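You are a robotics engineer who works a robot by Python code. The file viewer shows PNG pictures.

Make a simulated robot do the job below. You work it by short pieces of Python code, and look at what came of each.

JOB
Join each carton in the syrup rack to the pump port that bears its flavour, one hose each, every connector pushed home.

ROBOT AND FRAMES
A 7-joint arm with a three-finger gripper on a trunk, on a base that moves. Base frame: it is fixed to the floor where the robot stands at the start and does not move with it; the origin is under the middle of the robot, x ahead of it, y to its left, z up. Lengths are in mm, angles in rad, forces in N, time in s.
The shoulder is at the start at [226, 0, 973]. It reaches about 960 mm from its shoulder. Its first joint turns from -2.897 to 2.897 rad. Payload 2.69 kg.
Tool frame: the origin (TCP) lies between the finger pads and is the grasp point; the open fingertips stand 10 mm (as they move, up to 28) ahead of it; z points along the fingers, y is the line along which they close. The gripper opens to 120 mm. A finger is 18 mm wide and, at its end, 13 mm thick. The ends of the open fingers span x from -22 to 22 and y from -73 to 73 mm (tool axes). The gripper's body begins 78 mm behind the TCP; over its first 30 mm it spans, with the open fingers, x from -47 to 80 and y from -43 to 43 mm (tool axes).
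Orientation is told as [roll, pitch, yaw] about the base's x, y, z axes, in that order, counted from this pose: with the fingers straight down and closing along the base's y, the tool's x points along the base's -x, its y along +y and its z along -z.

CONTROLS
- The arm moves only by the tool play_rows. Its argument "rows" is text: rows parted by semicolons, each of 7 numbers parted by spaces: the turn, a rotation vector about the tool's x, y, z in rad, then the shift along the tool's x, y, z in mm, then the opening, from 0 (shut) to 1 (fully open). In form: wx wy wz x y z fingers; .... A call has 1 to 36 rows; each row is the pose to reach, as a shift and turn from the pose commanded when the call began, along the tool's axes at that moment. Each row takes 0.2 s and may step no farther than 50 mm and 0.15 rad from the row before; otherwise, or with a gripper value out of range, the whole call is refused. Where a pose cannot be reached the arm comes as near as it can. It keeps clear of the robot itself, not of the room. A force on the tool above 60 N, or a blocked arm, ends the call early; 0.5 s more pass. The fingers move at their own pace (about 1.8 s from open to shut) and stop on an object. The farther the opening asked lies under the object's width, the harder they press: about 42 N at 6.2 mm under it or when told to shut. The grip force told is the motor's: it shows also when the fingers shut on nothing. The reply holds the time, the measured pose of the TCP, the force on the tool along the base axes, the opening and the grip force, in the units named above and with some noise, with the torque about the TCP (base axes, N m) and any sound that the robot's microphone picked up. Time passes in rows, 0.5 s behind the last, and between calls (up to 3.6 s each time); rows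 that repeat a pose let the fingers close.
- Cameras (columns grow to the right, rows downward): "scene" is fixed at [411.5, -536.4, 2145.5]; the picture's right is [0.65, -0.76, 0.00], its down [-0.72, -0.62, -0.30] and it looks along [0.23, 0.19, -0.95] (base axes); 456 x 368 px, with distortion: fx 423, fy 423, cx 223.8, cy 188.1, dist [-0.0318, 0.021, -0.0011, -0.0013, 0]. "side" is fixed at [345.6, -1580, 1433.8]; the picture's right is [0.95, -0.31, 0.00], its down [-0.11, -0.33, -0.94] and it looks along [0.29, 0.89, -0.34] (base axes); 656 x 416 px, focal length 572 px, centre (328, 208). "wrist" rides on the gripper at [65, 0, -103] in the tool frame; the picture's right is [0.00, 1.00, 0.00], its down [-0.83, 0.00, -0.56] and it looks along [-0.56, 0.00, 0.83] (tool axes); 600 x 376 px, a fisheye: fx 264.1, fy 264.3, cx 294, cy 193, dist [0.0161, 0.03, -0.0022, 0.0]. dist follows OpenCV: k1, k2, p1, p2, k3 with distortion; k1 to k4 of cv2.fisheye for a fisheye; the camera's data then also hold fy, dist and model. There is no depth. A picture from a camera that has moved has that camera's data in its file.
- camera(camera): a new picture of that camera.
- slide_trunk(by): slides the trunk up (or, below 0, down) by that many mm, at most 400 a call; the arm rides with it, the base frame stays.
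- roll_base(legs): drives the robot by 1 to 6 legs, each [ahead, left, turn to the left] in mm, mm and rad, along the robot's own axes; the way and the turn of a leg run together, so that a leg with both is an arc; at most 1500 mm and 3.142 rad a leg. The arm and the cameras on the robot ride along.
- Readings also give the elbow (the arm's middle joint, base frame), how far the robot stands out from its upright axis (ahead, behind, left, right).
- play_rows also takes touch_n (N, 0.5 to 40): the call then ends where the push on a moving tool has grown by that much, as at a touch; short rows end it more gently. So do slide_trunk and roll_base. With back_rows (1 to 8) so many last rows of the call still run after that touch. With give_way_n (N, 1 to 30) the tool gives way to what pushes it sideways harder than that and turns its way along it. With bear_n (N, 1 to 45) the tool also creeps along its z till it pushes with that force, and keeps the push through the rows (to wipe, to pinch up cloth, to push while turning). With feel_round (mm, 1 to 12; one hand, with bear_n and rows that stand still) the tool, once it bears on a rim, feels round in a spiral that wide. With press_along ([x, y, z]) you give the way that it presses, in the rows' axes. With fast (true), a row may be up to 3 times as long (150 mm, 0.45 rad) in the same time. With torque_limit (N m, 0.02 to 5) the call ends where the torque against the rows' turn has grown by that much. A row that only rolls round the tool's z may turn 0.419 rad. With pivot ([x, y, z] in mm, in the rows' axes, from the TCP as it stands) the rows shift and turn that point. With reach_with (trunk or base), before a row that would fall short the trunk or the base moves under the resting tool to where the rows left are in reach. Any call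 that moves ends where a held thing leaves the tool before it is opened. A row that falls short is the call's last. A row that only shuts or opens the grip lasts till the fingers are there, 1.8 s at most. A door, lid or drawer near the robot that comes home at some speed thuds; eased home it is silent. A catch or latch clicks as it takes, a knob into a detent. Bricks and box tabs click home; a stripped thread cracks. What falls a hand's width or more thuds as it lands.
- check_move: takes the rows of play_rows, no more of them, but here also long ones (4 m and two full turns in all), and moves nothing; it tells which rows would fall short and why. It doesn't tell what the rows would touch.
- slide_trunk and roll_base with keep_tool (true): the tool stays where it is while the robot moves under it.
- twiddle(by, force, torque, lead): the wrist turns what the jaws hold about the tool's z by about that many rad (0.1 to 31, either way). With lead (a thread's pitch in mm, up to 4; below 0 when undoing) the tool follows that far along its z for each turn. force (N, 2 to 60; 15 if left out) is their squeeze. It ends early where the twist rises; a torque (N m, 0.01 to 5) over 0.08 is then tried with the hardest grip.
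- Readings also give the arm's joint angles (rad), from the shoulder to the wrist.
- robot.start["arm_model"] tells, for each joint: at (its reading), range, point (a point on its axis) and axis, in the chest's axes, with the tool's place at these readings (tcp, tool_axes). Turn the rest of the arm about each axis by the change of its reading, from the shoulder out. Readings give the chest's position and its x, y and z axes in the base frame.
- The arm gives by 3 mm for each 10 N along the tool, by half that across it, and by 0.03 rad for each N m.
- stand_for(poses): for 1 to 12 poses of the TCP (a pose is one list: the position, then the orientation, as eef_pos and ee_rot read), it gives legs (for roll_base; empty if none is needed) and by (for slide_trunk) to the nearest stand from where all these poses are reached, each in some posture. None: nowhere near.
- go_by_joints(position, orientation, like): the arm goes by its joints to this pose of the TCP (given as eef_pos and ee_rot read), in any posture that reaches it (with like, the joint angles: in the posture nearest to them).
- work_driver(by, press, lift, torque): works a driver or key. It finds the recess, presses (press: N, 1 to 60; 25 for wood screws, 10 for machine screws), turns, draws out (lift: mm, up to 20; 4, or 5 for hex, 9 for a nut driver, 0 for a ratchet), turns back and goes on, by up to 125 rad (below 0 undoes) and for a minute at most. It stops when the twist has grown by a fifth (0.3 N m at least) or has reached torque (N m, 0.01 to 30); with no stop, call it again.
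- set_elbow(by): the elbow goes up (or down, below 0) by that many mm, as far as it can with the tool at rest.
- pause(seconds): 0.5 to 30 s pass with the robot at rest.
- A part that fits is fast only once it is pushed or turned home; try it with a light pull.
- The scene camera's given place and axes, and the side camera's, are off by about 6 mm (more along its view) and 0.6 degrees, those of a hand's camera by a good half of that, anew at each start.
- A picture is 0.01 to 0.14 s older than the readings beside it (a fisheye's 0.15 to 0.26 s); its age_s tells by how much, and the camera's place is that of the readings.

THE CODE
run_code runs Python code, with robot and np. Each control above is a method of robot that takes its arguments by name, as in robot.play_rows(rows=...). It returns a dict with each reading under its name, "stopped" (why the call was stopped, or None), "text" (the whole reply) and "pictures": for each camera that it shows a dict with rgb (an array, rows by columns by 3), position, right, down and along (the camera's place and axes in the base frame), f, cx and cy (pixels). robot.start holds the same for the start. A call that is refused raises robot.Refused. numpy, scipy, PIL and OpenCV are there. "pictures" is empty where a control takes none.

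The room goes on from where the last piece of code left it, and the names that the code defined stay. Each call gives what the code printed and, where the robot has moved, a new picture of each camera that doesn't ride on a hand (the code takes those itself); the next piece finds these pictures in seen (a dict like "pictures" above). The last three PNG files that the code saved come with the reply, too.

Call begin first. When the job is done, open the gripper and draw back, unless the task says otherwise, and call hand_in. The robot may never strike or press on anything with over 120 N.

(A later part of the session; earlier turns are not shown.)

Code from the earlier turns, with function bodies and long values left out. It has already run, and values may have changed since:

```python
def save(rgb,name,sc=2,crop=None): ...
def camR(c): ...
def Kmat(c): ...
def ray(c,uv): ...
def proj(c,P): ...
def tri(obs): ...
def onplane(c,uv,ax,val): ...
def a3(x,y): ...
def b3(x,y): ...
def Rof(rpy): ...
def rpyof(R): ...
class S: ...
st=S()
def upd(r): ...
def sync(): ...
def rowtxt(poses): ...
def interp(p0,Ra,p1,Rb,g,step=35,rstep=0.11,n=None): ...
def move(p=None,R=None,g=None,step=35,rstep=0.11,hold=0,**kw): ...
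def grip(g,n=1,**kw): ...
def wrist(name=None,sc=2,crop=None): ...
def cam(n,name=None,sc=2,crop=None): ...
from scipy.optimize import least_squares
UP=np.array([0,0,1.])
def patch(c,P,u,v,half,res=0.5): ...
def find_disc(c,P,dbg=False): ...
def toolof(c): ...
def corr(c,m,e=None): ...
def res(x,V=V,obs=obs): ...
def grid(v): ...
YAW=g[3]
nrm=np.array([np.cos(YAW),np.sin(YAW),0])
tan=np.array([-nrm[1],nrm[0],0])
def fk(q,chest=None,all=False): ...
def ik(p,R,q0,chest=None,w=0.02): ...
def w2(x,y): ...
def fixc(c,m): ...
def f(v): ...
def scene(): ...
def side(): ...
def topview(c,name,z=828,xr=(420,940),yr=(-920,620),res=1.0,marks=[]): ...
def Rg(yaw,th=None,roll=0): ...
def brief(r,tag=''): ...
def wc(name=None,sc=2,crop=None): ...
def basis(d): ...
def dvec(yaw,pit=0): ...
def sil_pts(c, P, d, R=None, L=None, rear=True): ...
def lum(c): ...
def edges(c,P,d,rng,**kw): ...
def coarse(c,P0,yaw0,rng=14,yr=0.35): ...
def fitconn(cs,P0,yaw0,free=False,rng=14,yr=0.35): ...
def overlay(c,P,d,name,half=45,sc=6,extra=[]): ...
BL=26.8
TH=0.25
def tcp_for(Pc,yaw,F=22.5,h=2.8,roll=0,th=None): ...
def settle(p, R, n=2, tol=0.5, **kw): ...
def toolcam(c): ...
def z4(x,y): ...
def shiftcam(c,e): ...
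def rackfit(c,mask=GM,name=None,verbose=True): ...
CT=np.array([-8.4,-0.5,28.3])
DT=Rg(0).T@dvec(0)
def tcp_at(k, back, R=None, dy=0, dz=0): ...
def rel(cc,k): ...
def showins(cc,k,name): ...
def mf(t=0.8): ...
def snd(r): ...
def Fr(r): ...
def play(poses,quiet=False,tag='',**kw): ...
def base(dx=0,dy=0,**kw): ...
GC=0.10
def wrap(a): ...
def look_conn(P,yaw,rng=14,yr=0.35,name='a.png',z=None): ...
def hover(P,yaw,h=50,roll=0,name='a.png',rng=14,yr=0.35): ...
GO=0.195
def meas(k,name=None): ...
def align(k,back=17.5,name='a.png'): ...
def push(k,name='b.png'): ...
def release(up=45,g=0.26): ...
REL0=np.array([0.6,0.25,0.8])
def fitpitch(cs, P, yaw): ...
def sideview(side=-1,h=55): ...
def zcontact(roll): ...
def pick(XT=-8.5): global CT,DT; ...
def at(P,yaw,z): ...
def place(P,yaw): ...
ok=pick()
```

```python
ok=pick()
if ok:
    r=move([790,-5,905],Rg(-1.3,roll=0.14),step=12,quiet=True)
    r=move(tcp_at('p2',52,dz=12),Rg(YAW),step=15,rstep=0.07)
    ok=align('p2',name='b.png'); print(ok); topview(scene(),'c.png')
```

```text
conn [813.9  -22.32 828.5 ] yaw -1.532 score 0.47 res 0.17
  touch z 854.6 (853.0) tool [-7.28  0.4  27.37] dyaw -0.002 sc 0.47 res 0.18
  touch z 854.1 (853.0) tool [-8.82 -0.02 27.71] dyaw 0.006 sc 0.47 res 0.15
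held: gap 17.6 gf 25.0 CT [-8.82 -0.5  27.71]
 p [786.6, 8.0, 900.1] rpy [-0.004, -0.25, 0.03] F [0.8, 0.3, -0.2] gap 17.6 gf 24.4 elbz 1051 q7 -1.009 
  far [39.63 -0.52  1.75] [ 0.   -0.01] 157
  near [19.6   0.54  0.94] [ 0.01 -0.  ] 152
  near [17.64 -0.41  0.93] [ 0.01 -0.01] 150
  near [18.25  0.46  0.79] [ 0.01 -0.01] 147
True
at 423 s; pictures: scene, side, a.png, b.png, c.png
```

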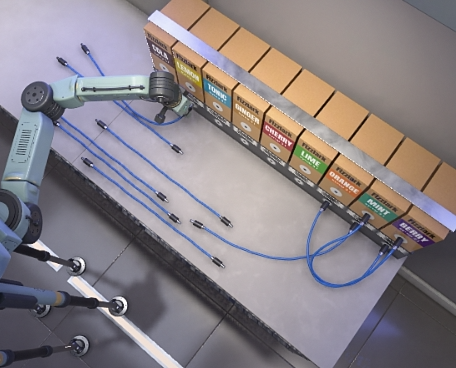

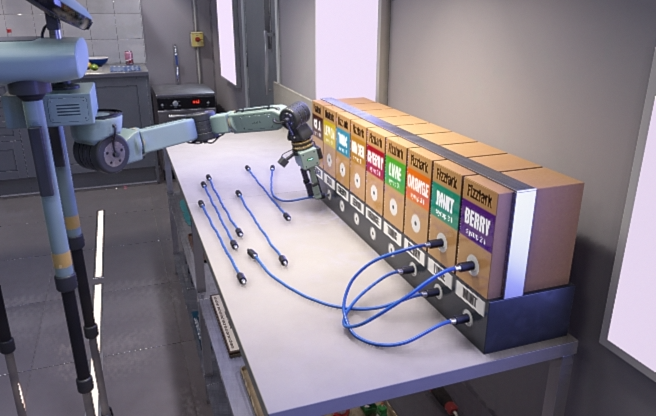

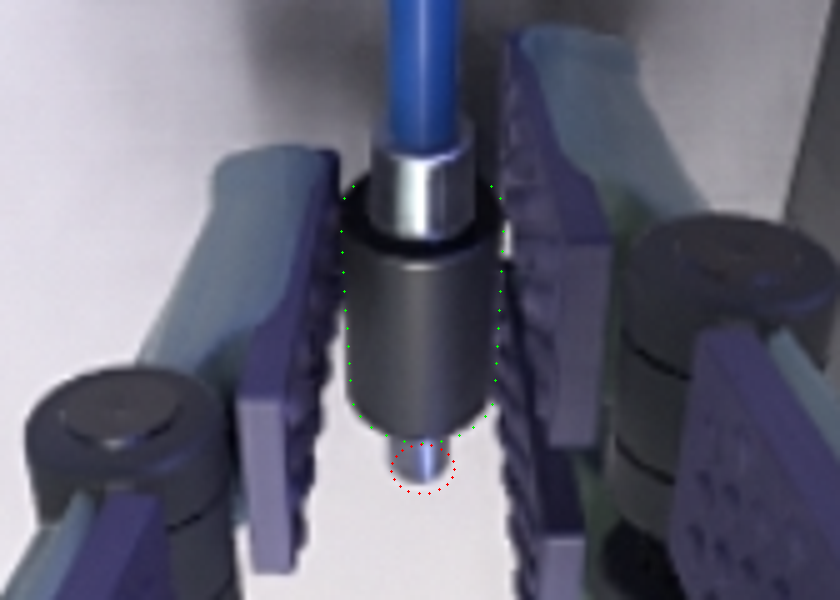

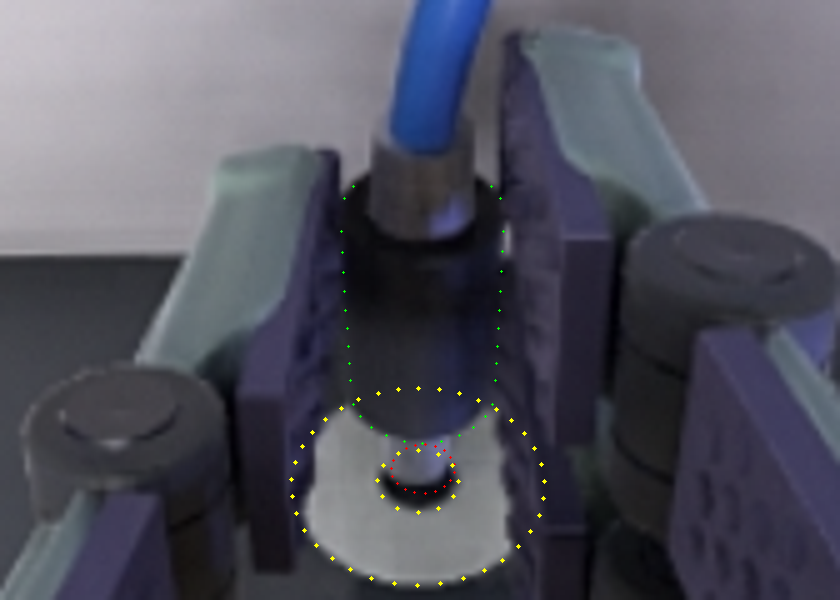

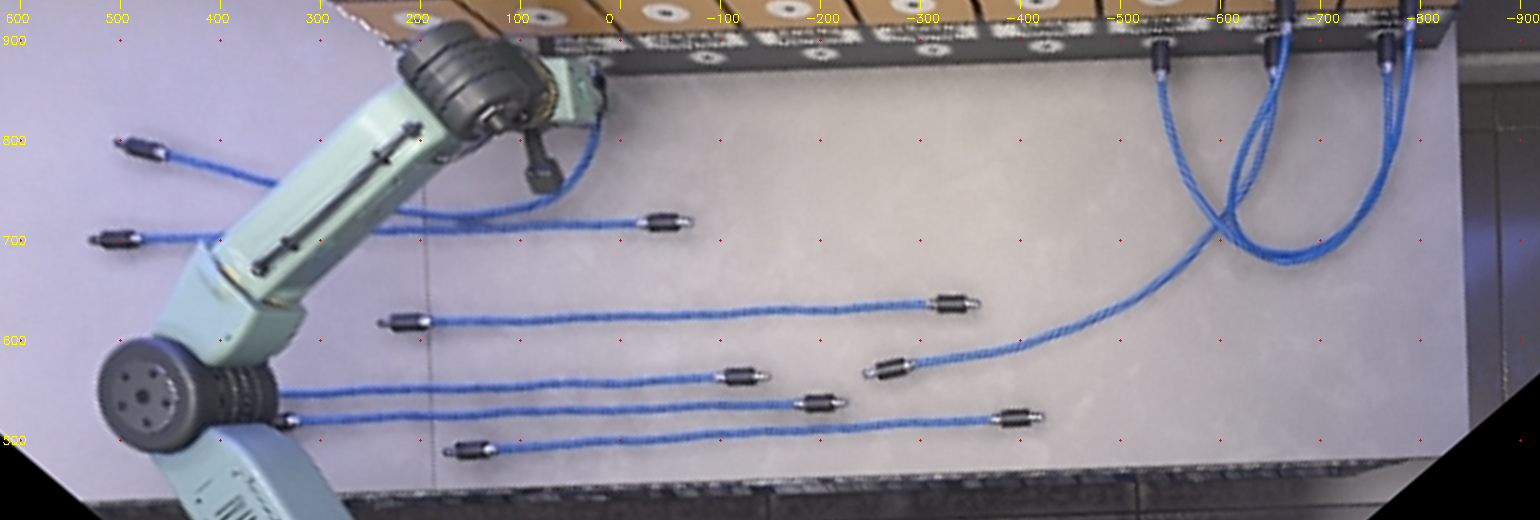

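```python
ok=push('p2',name='c.png'); print(ok)
if ok:
    release(); r=move([740,-20,950],Rg(-1.0),GO); hover([717,-44],-1.535,roll=0.11); brief(st.r)
```

```text
0 F [-2.2  0.7 -0. ] rel [17.55  0.45  0.8 ] gap 17.6 
   1 F [-6.3  0.4  0.3] rel [17.45  0.5   0.85] gap 17.6 
   2 F [-10.2   1.2   2. ] rel [17.36  0.55  0.86] gap 17.6 
on the rim
False
at 425 s; pictures: scene, side, c.png
```

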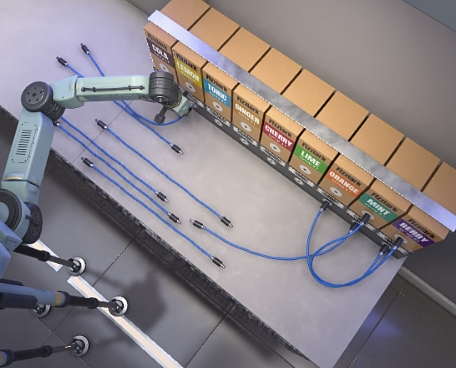

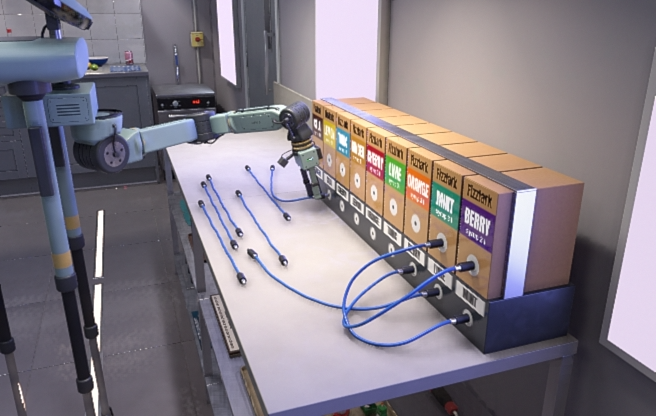

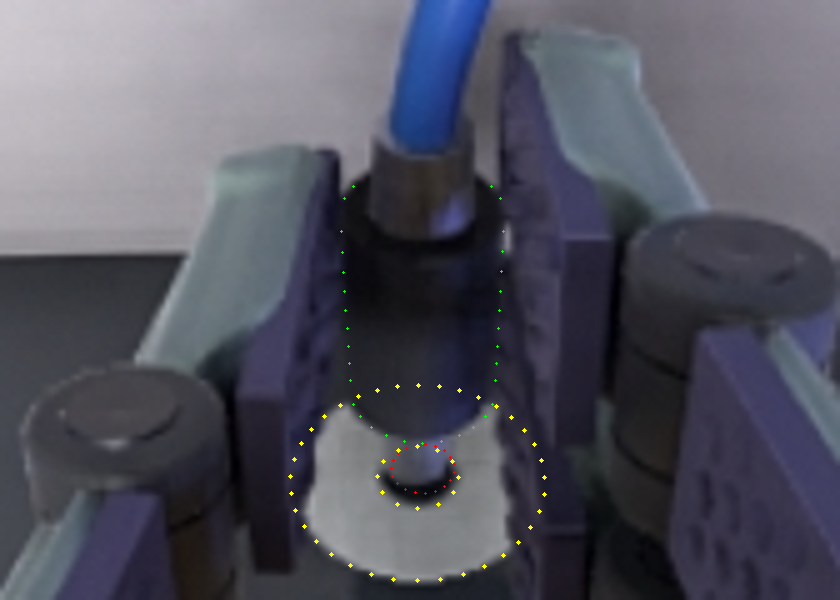

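```python
def rayshift(t):
    global CT
    tc=toolcam(st.held); v=CT-tc['position']; CT=CT+t*v/np.linalg.norm(v); CT[1]=-0.5; print('CT',CT)
def refine(k,back=17.5,name='a.png'):
    for i in range(5):
        e,a,cc=meas(k); print('  near',e,a,cc['nfit'])
        d=e-[back,REL0[1],REL0[2]]
        if abs(d[1])<0.5 and abs(d[2])<0.5 and abs(d[0])<1.5: break
        r=move(st.cp+nrm*d[0]*0.8-tan*d[1]*0.75-UP*d[2]*0.75,hold=3,quiet=True)
    showins(cc,k,name); st.F0=mf()[0]
rayshift(2.3)
refine('p2')
ok=push('p2',name='c.png'); print(ok)
```

```text
CT [-9.95 -0.5  29.72]
  near [16.63  0.79 -1.75] [ 0.01 -0.  ] 147
  near [17.52  0.69  0.84] [ 0.01 -0.01] 149
   0 F [0.4 0.3 0.3] rel [16.02  0.51  0.63] gap 17.6 
   1 F [-0.2  0.1  0.5] rel [15.42 -0.29  0.59] gap 17.6 
   2 F [-2.1  1.5  1.4] rel [14.1   0.64  1.06] gap 17.6 
   3 F [-1.2  2.2  0.7] rel [12.5   0.93  1.34] gap 17.6 
   4 F [-2.7  1.6  1.9] rel [11.84  0.97  1.23] gap 17.6 
   5 F [-4.   1.7  1.5] rel [10.02  1.02  1.1 ] gap 17.6 
   6 F [-3.1  2.3  1.4] rel [8.53 0.96 1.05] gap 17.6 
   7 F [-5.4  2.7  1.7] rel [7.46 1.   1.02] gap 17.6 
   8 F [-6.6  1.9  2. ] rel [6.87 1.03 1.  ] gap 17.6 
   9 F [-8.9  3.3  2.1] rel [6.25 1.   1.01] gap 17.6 
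   10 F [-9.8  2.6  0.4] rel [5.95 1.01 1.05] gap 17.6 
   11 F [-11.5   2.4  -0.1] rel [5.48 1.03 1.14] gap 17.6 
   12 F [-9.8  1.7  1. ] rel [2.83 1.   0.96] gap 17.6 
   ['heard: snap']
   13 F [-9.7  1.3 -0.1] rel [1.91 0.99 0.98] gap 17.6 SNAP
   14 F [-10.6   2.    1.5] rel [1.13 0.94 0.93] gap 17.6 
   15 F [-14.1   3.2   2.1] rel [1.   0.74 0.99] gap 17.6 
   16 F [-16.6   0.7   0.7] rel [0.63 0.73 1.21] gap 17.6 
   17 F [-17.9   1.7   2.4] rel [0.19 0.67 1.4 ] gap 17.1 
   18 F [-20.2   1.3  -0.1] rel [-0.33  0.46  1.42] gap 17.1 
  torque [0.01, 0.51, 0.19]
  pull [ 3.4 -0.7  0.4] rel [-0.23  0.88  1.8 ] moved 0.09
True
at 445 s; pictures: scene, side, a.png, c.png
```

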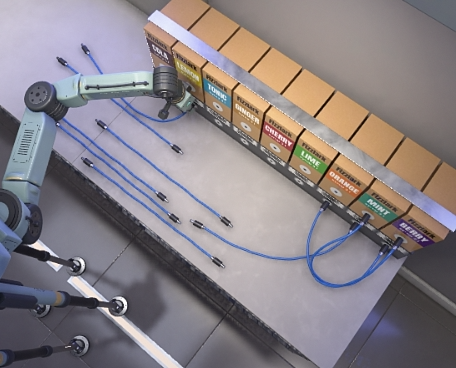

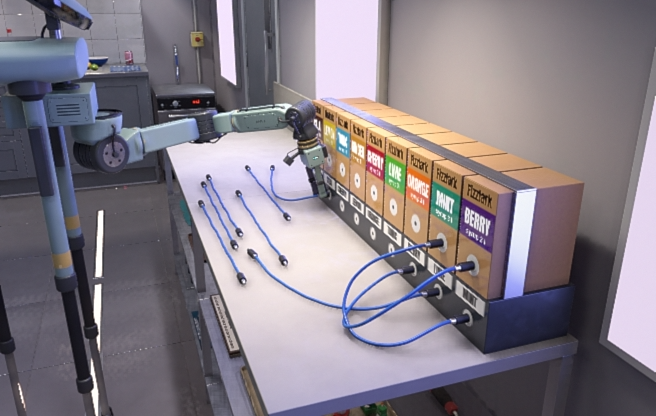

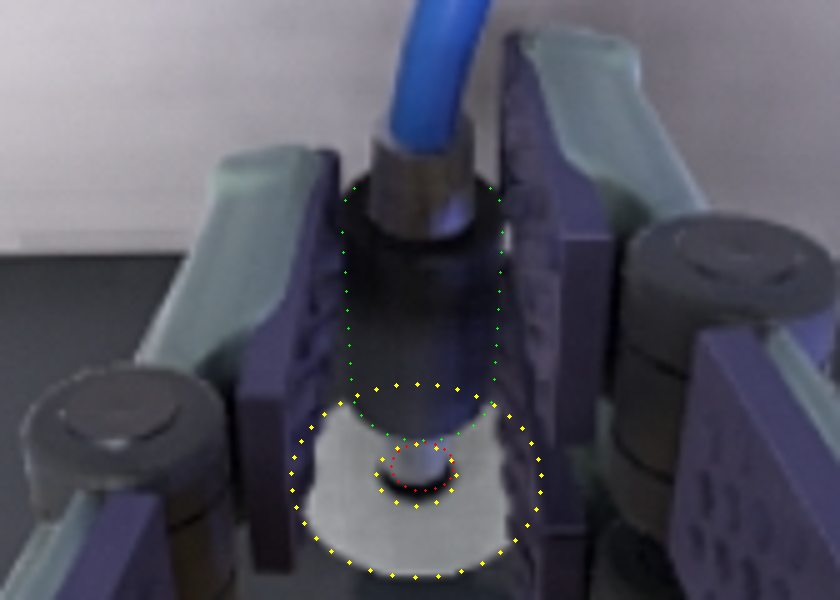

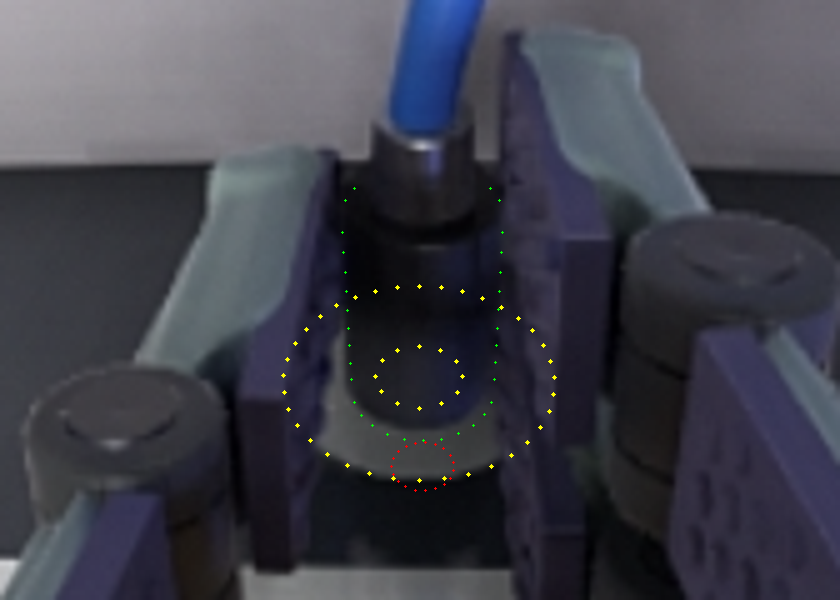

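```python
release()
def depthfit(c,P,yaw):
    v=np.r_[P,yaw]
    for rg in (1.5,1.2):
        e,n,g=edges(c,v[:3],dvec(v[3]),rg)
        v=least_squares(lambda w:((proj(c,sil_pts(c,w[:3],dvec(w[3]))[0])-e)*n).sum(1)*np.clip(g/0.15,0,1),v,loss='soft_l1',f_scale=0.3).x
    return c['tR2'].T@(v[:3]-c['tp2'])
def pick(XT=-8.5):
    global CT,DT
    Pn,yw=st.tgt; roll=st.roll; zc=zcontact(roll)
    p,R=tcp_for(Pn,yw,F=22.0,roll=roll); p[2]=zc
    r=move(p+[0,0,22],R,GO,hold=2,quiet=True); Fa=mf(1.0)[0][2]
    c,Pn,yw2,sc,e=look_conn(Pn,yw,5,0.07,None)
    yw=(yw+yw2)/2; R=Rg(yw,roll=roll)
    def corr_xy(c,Pn,zc):
        tp=c['tp2'].copy(); tp[2]=zc; q=c['tR2'].T@(Pn-tp)
        d=dvec(yw); l=np.cross(UP,d)
        return d*(-(q[0]-XT))/np.cos(TH)+l*(q[1]+0.4),q
    dxy,q=corr_xy(c,Pn,p[2])
    r=move(np.r_[(st.cp+dxy)[:2],p[2]+4.5],R,hold=1,step=8,touch_n=4,quiet=True)
    if r['stopped']: print('early touch',st.p,r['force']); wc('a.png',4,(200,80,400,230)); return False
    for it in range(4):
        r=move(st.cp-[0,0,9],step=0.7,touch_n=3.5,quiet=True)
        if not r['stopped']: print('no table touch'); return False
        z1=st.p[2]; Fs=[]
        for j in range(7):
            Fz=mf(0.6)[0][2]-Fa; Fs.append(round(Fz,1))
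            if Fz>1.8: break
            move(st.cp-[0,0,0.7],quiet=True)
        c=wc(); zt=(c['tp2'][2]+st.p[2])/2
        c=shiftcam(c,np.r_[0,0,zc-c['tp2'][2],0,0,0]); v,sc,e=fitconn([c],Pn[:2],yw,rng=4,yr=0.07); Pn=v[[0,1,3]]
        dxy,q=corr_xy(c,Pn,zc); print('  touch z %.1f -> %.1f (%.1f)'%(z1,zt,zc),[float(f) for f in Fs],'tool',q,'free',depthfit(c,Pn,v[2]),'dyaw %.3f sc %.2f res %.2f'%(v[2]-yw,sc,e))
        if abs(zt-zc)>2.8: print('touch height odd'); overlay(c,Pn,dvec(v[2]),'a.png',half=70,sc=4); return False
        if -0.9<q[0]-XT<0.55 and abs(q[1]+0.4)<1.7: break
        r=move(st.cp+[0,0,3.5],quiet=True); r=move(st.cp+dxy*0.8,hold=1,quiet=True)
    r=grip(GC,3,quiet=True)
    CT=np.array([q[0],-0.5,q[2]]); DT=Rg(0).T@dvec(0)
    r=move(st.cp+[0,0,15],step=5,hold=2,quiet=True)
    c=wc(); st.held=c; overlay(c,c['tp2']+c['tR2']@CT,c['tR2']@DT,'a.png',half=60,sc=5)
    print('held: gap',r['finger_gap'],'gf',r['grasp_force'],'CT',CT)
    return 16<r['finger_gap']<19.5
r=move([740,-20,950],Rg(-1.0),GO); hover([717,-44],-1.535,roll=0.08); brief(st.r)
```

```text
p [774.6, 9.3, 950.4] rpy [0.002, -0.254, 0.038] F [-0.2, -0.1, -0.2] gap 31.1 gf 0.0 elbz 1078 q7 -1.026 
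 p [740.2, -20.4, 949.6] rpy [0.002, -0.251, -1.005] F [-0.2, -0.7, 0.6] gap 23.1 gf 0.0 elbz 1048 q7 -0.014 
  conn [716.44 -42.68 828.5 ] yaw -1.536 score 0.46 res 0.21
 p [714.2, -27.6, 902.9] rpy [0.079, -0.251, -1.554] F [-0.7, 0.1, 0.4] gap 23.1 gf 0.1 elbz 1008 q7 0.483 ['mean force: [0.08, 0.1, -0.19]']
at 454 s; pictures: scene, side, a.png, b.png
```

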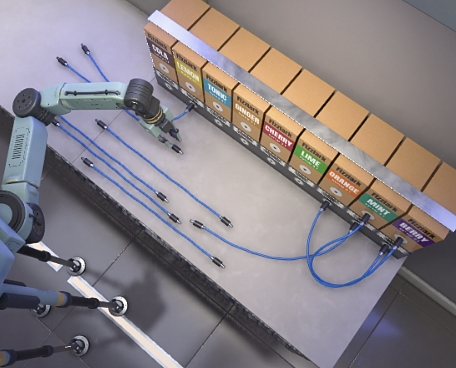

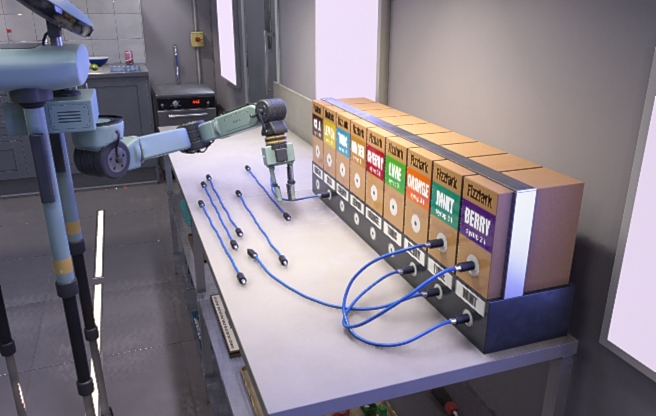

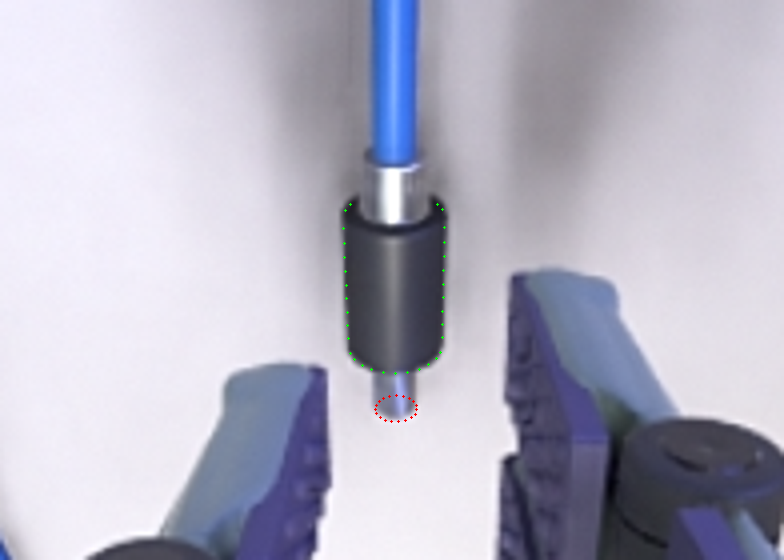

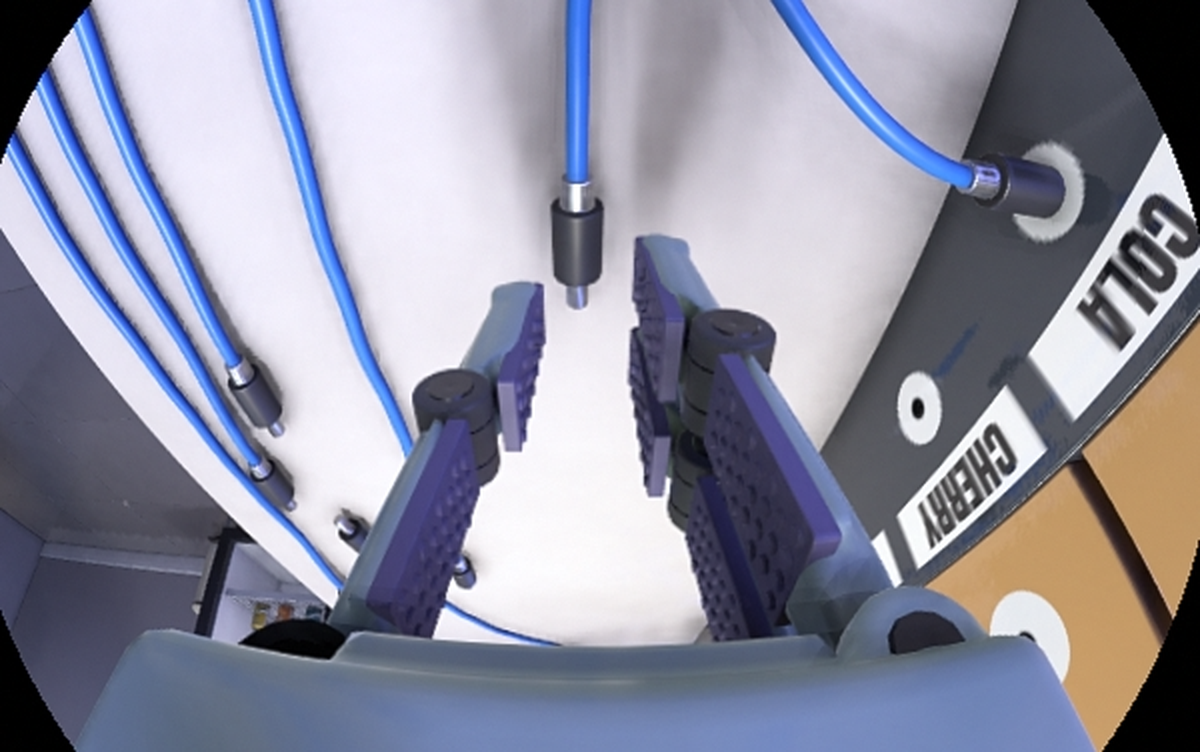

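```python
ok=pick()
if ok:
    r=move(*at([675,-70],-1.6,890),step=12,quiet=True)
    r=move(*at([670,-230],-1.5,900),step=15,quiet=True)
    r=move(tcp_at('p4',70,dz=12),Rg(YAW),step=15,rstep=0.07)
    ok=align('p4',name='b.png'); print(ok); topview(scene(),'c.png')
```

```text
conn [717.09 -42.44 828.5 ] yaw -1.535 score 0.47 res 0.18
  touch z 851.0 -> 851.3 (852.9) [0.7, 2.5] tool [-8.66  0.59 27.51] free [-7.91  0.59 26.4 ] dyaw 0.006 sc 0.45 res 0.17
held: gap 18.3 gf 33.3 CT [-8.66 -0.5  27.51]
 p [775.2, -211.9, 900.8] rpy [0.0, -0.249, 0.03] F [-0.6, 1.1, -0.5] gap 18.3 gf 33.1 elbz 1062 q7 -1.274 
  far [38.83 -0.17  1.6 ] [-0. -0.] 197
  near [20.85 -0.15  0.24] [ 0.01 -0.01] 187
  near [18.54  0.54  0.24] [ 0.01 -0.  ] 187
  near [17.74  1.21  1.19] [ 0.01 -0.  ] 188
  near [17.13  0.44  1.14] [ 0.01 -0.01] 188
True
at 479 s; pictures: scene, side, a.png, b.png, c.png
```

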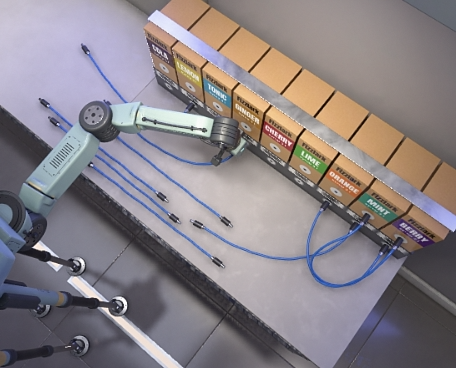

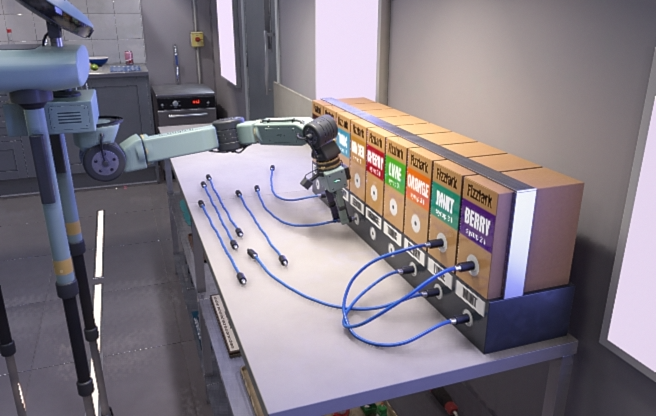

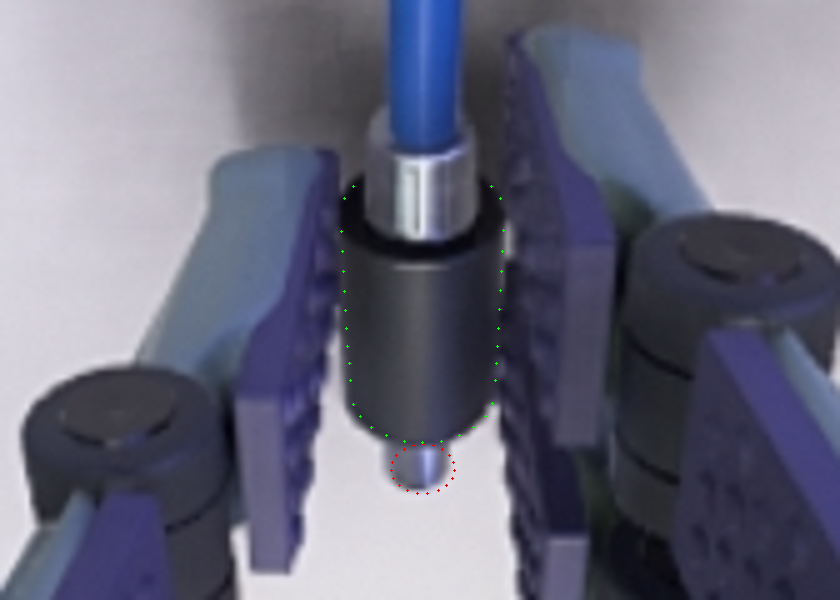

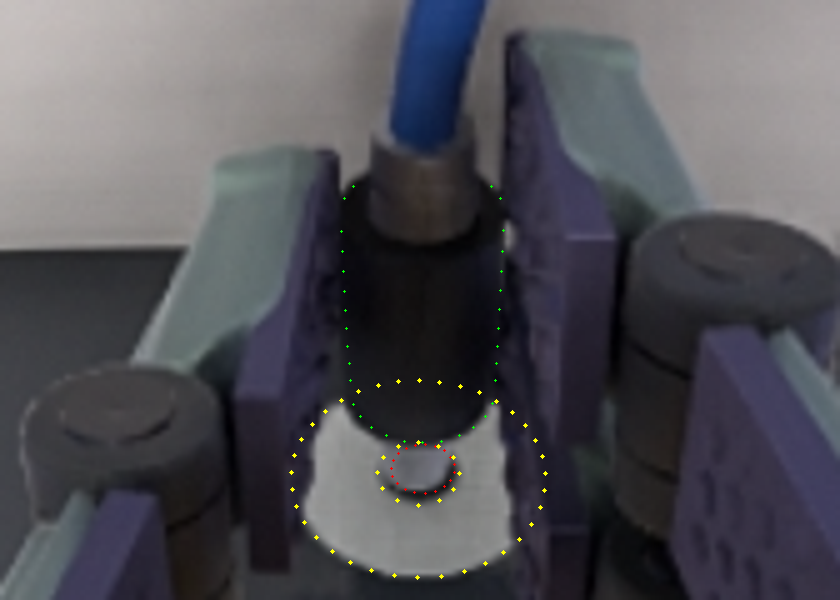

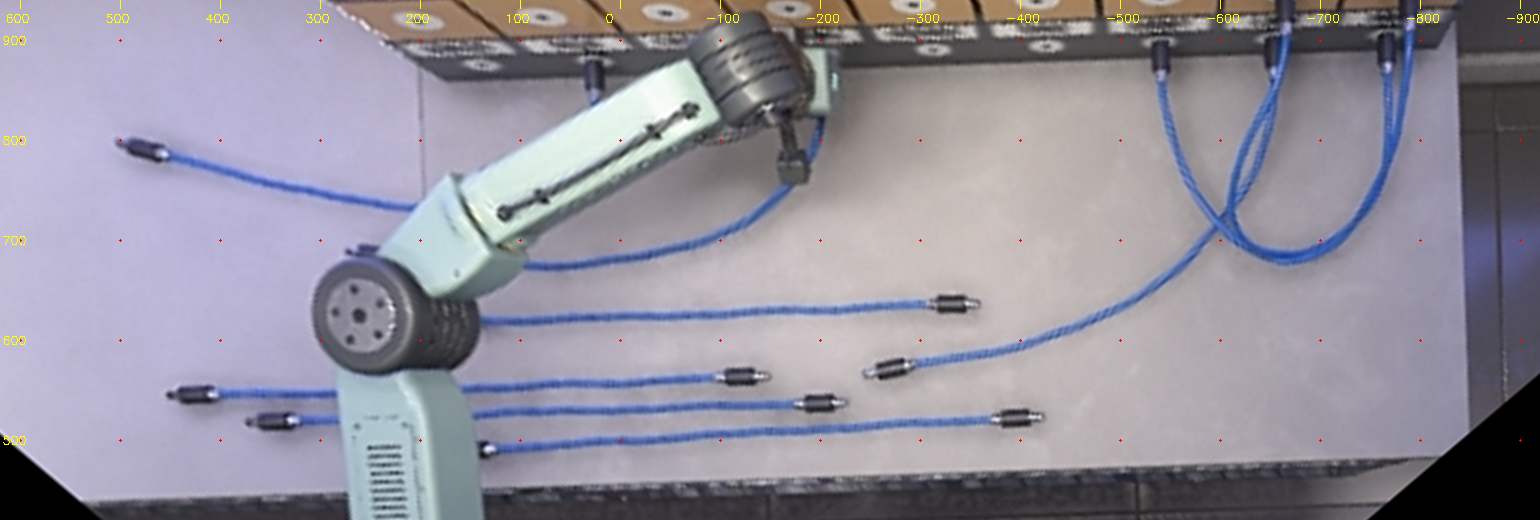

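```python
rayshift(-1.3)
refine('p4')
ok=push('p4',name='c.png'); print(ok)
```

```text
CT [-8.03 -0.5  26.37]
  near [18.05  0.42  2.12] [ 0.01 -0.01] 189
  near [18.14 -0.94  0.88] [ 0.01 -0.  ] 188
  near [17.8   0.6   0.98] [ 0.01 -0.01] 185
   0 F [ 0.4 -0.5 -0.2] rel [15.73  0.52  0.86] gap 18.3 
   1 F [ 0.1  0.6 -0.6] rel [14.38  0.54  0.8 ] gap 18.3 
   2 F [-1.1  1.5  0.3] rel [13.07  1.02  0.85] gap 18.3 
   3 F [-1.5  2.   0.1] rel [12.87  0.93  0.93] gap 18.3 
   4 F [-3.8  3.2 -0.3] rel [11.3   0.87  0.93] gap 18.3 
   5 F [-3.6  2.  -0. ] rel [9.37 0.97 0.87] gap 18.3 
   6 F [-3.1  0.7  0. ] rel [8.34 1.01 0.84] gap 18.3 
   7 F [-4.2  1.1  0.4] rel [7.77 1.04 0.9 ] gap 18.3 
   8 F [-5.5  0.3  0. ] rel [7.21 1.12 0.9 ] gap 18.3 
   9 F [-8.7  2.3  0.5] rel [6.48 1.03 0.96] gap 18.3 
   10 F [-11.4   3.2   1.9] rel [5.59 0.93 0.95] gap 18.3 
   11 F [-10.8   2.6   1.6] rel [3.88 0.99 0.9 ] gap 18.3 
   ['heard: snap']
   12 F [-10.6   2.8   1.6] rel [2.27 0.91 0.89] gap 18.3 SNAP
   13 F [-11.5   3.1   0.2] rel [1.26 0.88 0.91] gap 18.3 
   14 F [-13.7   2.7  -0.2] rel [1.23 0.91 0.9 ] gap 18.3 
   15 F [-16.2   2.6  -0.7] rel [1.24 1.04 0.93] gap 18.3 
   16 F [-18.3   2.4  -0.8] rel [1.23 1.03 0.94] gap 18.3 
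   17 F [-21.4   2.7   0.9] rel [1.2  0.81 0.9 ] gap 18.3 
  torque [0.02, 0.38, 0.18]
  pull [ 5.1 -3.4  1.1] rel [1.31 0.98 0.59] moved 0.11
True
at 499 s; pictures: scene, side, a.png, c.png
```

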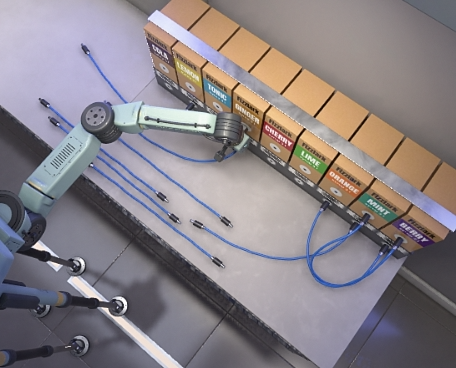

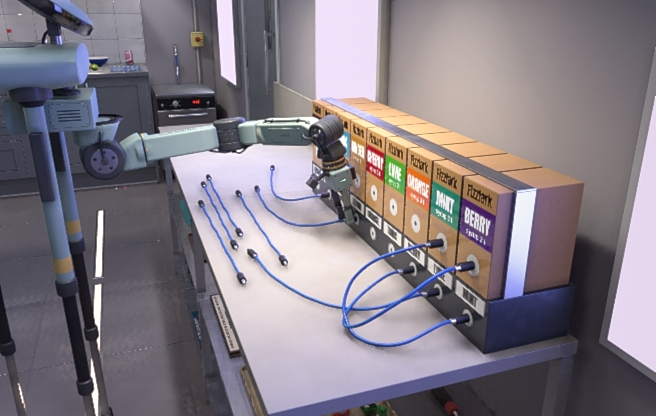

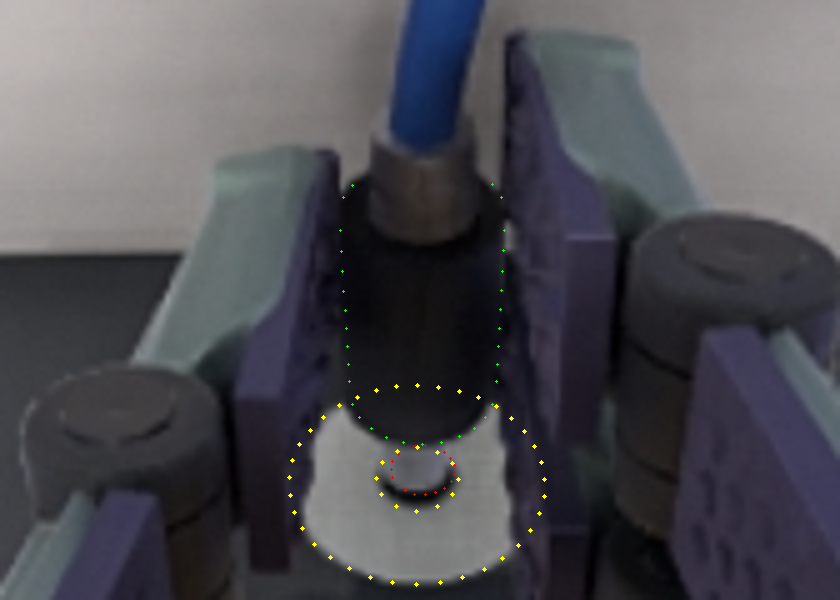

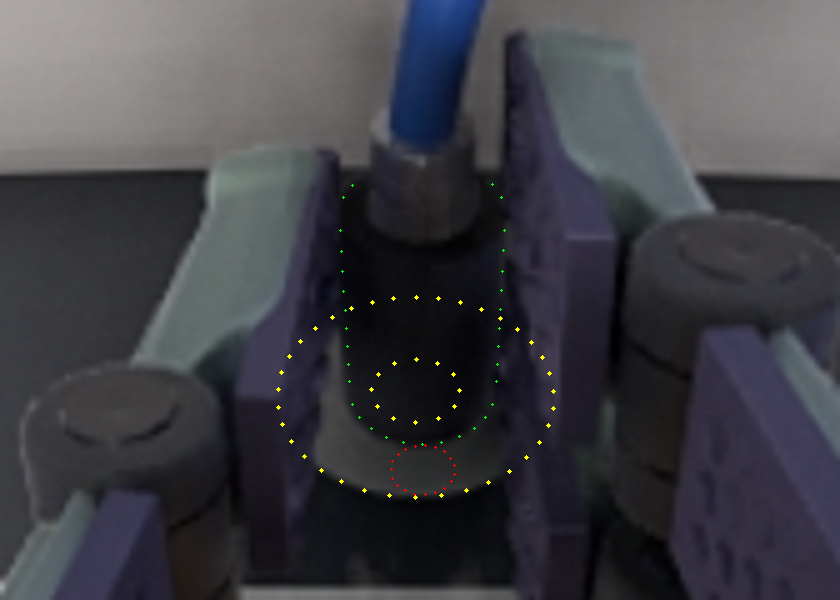

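```python
release()
def pick(FT=29.3):
    global CT,DT
    Pn,yw=st.tgt; roll=st.roll; zc=zcontact(roll)-0.7
    p,R=tcp_for(Pn,yw,F=22.0,roll=roll); p[2]=zc
    r=move(p+[0,0,22],R,GO,hold=2,quiet=True); Fa=mf(1.0)[0][2]
    c,Pn,yw2,sc,e=look_conn(Pn,yw,5,0.07,None)
    yw=(yw+yw2)/2; R=Rg(yw,roll=roll); d=dvec(yw); l=np.cross(UP,d)
    fwd=lambda q:-q[0]*np.cos(TH)+q[2]*np.sin(TH)+BL/2
    cxy=lambda q:d*(fwd(q)-FT)+l*(q[1]+0.4)
    tp=c['tp2'].copy(); tp[2]=zc; q=c['tR2'].T@(Pn-tp)
    r=move(np.r_[(st.cp+cxy(q))[:2],p[2]+5],R,hold=1,step=8,touch_n=4,quiet=True)
    if r['stopped']: print('early touch',st.p,r['force']); wc('a.png',4,(200,80,400,230)); return False
    for it in range(4):
        r=move(st.cp-[0,0,10],step=0.7,touch_n=3.5,quiet=True)
        if not r['stopped']: print('no table touch'); return False
        z1=st.p[2]; Fs=[]
        for j in range(7):
            Fz=mf(0.6)[0][2]-Fa; Fs.append(round(Fz,1))
            if Fz>1.8: break
            move(st.cp-[0,0,0.7],quiet=True)
        c=wc(); zt=(c['tp2'][2]+st.p[2])/2
        c=shiftcam(c,np.r_[0,0,zc-c['tp2'][2],0,0,0]); v,sc,e=fitconn([c],Pn[:2],yw,rng=4,yr=0.07); Pn=v[[0,1,3]]
        q1=c['tR2'].T@(Pn-c['tp2']); q2=depthfit(c,Pn,v[2]); q=(q1+q2)/2
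        print('  touch z %.1f -> %.1f (%.1f)'%(z1,zt,zc),[float(f) for f in Fs],'tool',q1,'free',q2,'fwd %.2f dyaw %.3f sc %.2f res %.2f'%(fwd(q),v[2]-yw,sc,e))
        if abs(zt-zc)>3.2: print('touch height odd'); overlay(c,Pn,dvec(v[2]),'a.png',half=70,sc=4); return False
        if -0.55<fwd(q)-FT<1.0 and abs(q[1]+0.4)<1.7: break
        r=move(st.cp+[0,0,3.5],quiet=True); r=move(st.cp+cxy(q)*0.8,hold=1,quiet=True)
    r=grip(GC,3,quiet=True)
    CT=np.array([q[0],-0.6,q[2]]); DT=Rg(0).T@dvec(0)
    r=move(st.cp+[0,0,15],step=5,hold=2,quiet=True)
    c=wc(); st.held=c; overlay(c,c['tp2']+c['tR2']@CT,c['tR2']@DT,'a.png',half=60,sc=5)
    print('held: gap',r['finger_gap'],'gf',r['grasp_force'],'CT',CT)
    return 16<r['finger_gap']<19.5
REL0=np.array([0.6,0.5,0.8])
r=move([680,-60,980],Rg(-0.8),GO)
r=base(0,-330)
hover([637,-331],-1.535,roll=0.08); brief(st.r)
```

```text
p [783.9, -208.4, 946.5] rpy [-0.001, -0.258, 0.033] F [0.1, 0.5, 0.1] gap 30.8 gf 0.0 elbz 1087 q7 -1.23 
 p [680.4, -60.8, 980.1] rpy [-0.001, -0.248, -0.8] F [-0.2, -0.5, 0.3] gap 23.8 gf 0.1 elbz 1073 q7 -0.435 
base [2.0, -267.0, 0.005] [682.2, -389.8, 980.8] []
  conn [ 635.05 -329.96  828.5 ] yaw -1.562 score 0.49 res 0.12
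 p [634.4, -314.8, 902.8] rpy [0.084, -0.25, -1.559] F [0.4, 0.2, 1.0] gap 23.8 gf 0.1 elbz 978 q7 0.421 ['mean force: [-0.19, -0.44, 0.03]']
at 510 s; pictures: scene, side, a.png, b.png
```

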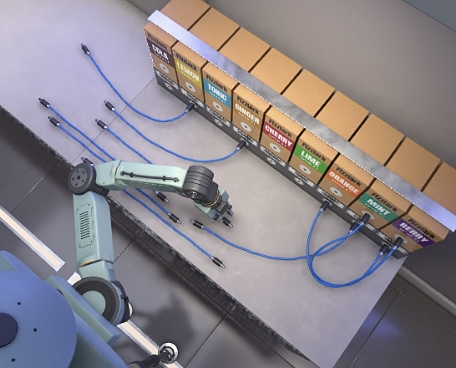

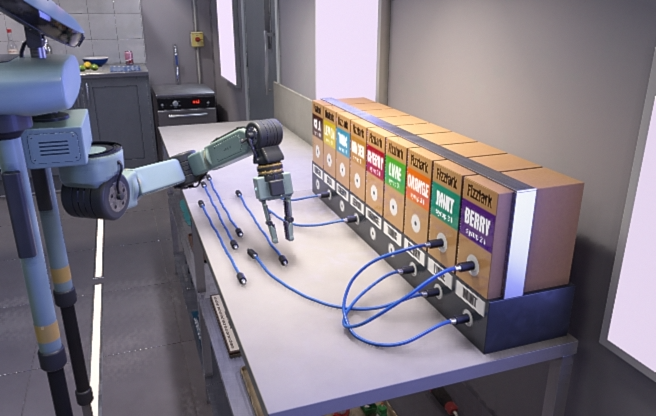

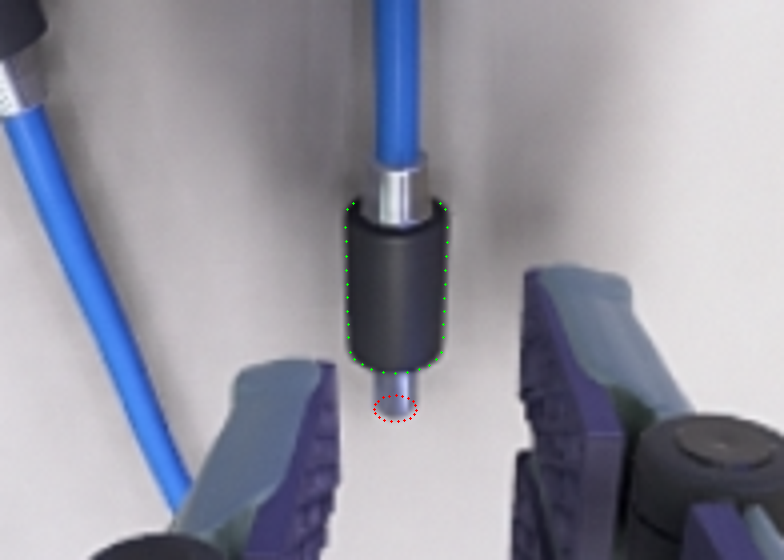

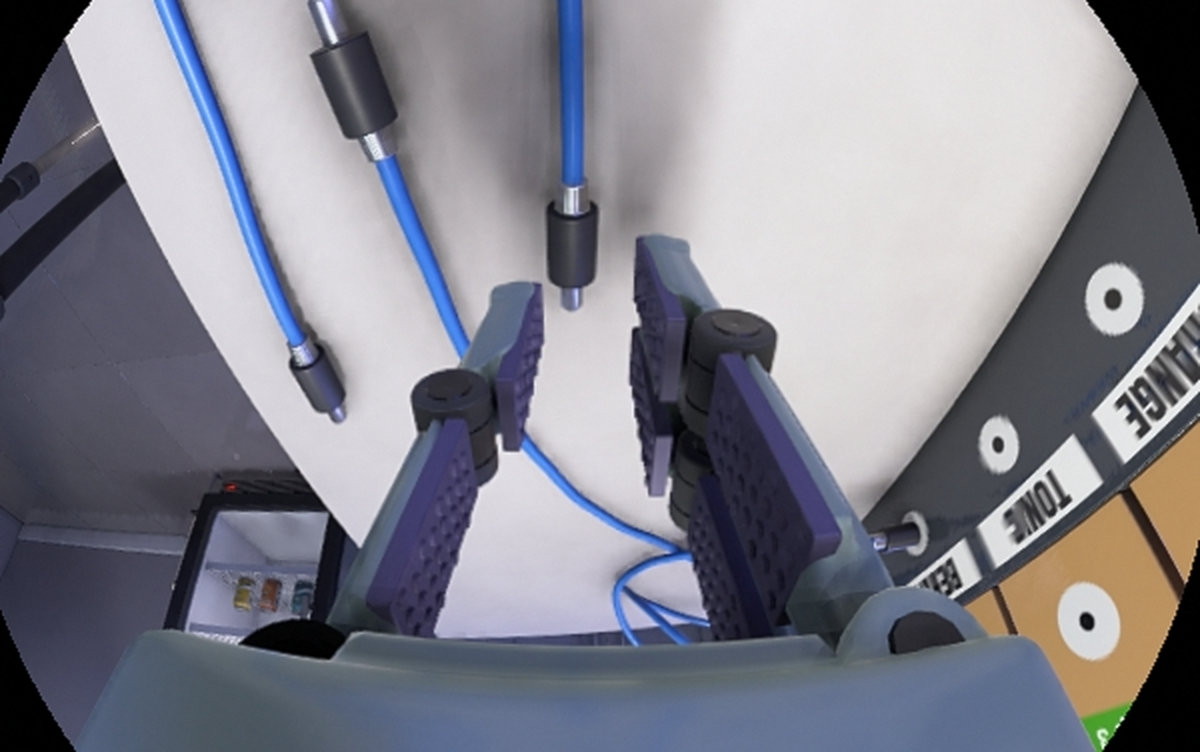

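```python
ok=pick(); print(st.r['elbow'],st.r['trunk travel left (down, up)'])
if ok:
    r=move(*at([650,-400],-1.4,900),step=15,quiet=True)
    r=move(tcp_at('p6',70,dz=12),Rg(YAW),step=15,rstep=0.07)
    ok=align('p6',name='b.png'); print(ok); topview(scene(),'c.png')
```

```text
conn [ 634.95 -329.28  828.5 ] yaw -1.554 score 0.49 res 0.13
  touch z 852.2 -> 851.9 (852.2) [0.0, 2.4] tool [-10.45   1.13  27.23] free [-11.04   1.13  28.09] fwd 30.65 dyaw 0.009 sc 0.45 res 0.18
  touch z 851.6 -> 851.1 (852.2) [0.1, 2.5] tool [-8.81 -0.49 26.69] free [-8.29 -0.48 25.94] fwd 28.19 dyaw 0.004 sc 0.46 res 0.14
  touch z 850.9 -> 851.4 (852.2) [-0.3, 2.2] tool [-9.84  0.61 27.06] free [-10.32   0.61  27.79] fwd 29.95 dyaw 0.003 sc 0.43 res 0.20
held: gap 18.2 gf 33.7 CT [-10.08  -0.6   27.42]
[430.5, 25.1, 952.7] [-601.0, 12.0]
 p [779.5, -432.2, 900.1] rpy [-0.004, -0.248, 0.034] F [-0.6, -0.6, -0.8] gap 18.2 gf 33.4 elbz 1046 q7 -1.182 
  far [39.53 -0.9   1.3 ] [ 0.   -0.01] 177
  near [20.46  0.9   0.92] [ 0. -0.] 170
  near [18.33 -0.09  0.75] [ 0. -0.] 169
  near [17.51  0.53  1.77] [ 0.   -0.01] 166
  near [17.52  0.51  0.64] [ 0. -0.] 166
True
at 541 s; pictures: scene, side, a.png, b.png, c.png
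```

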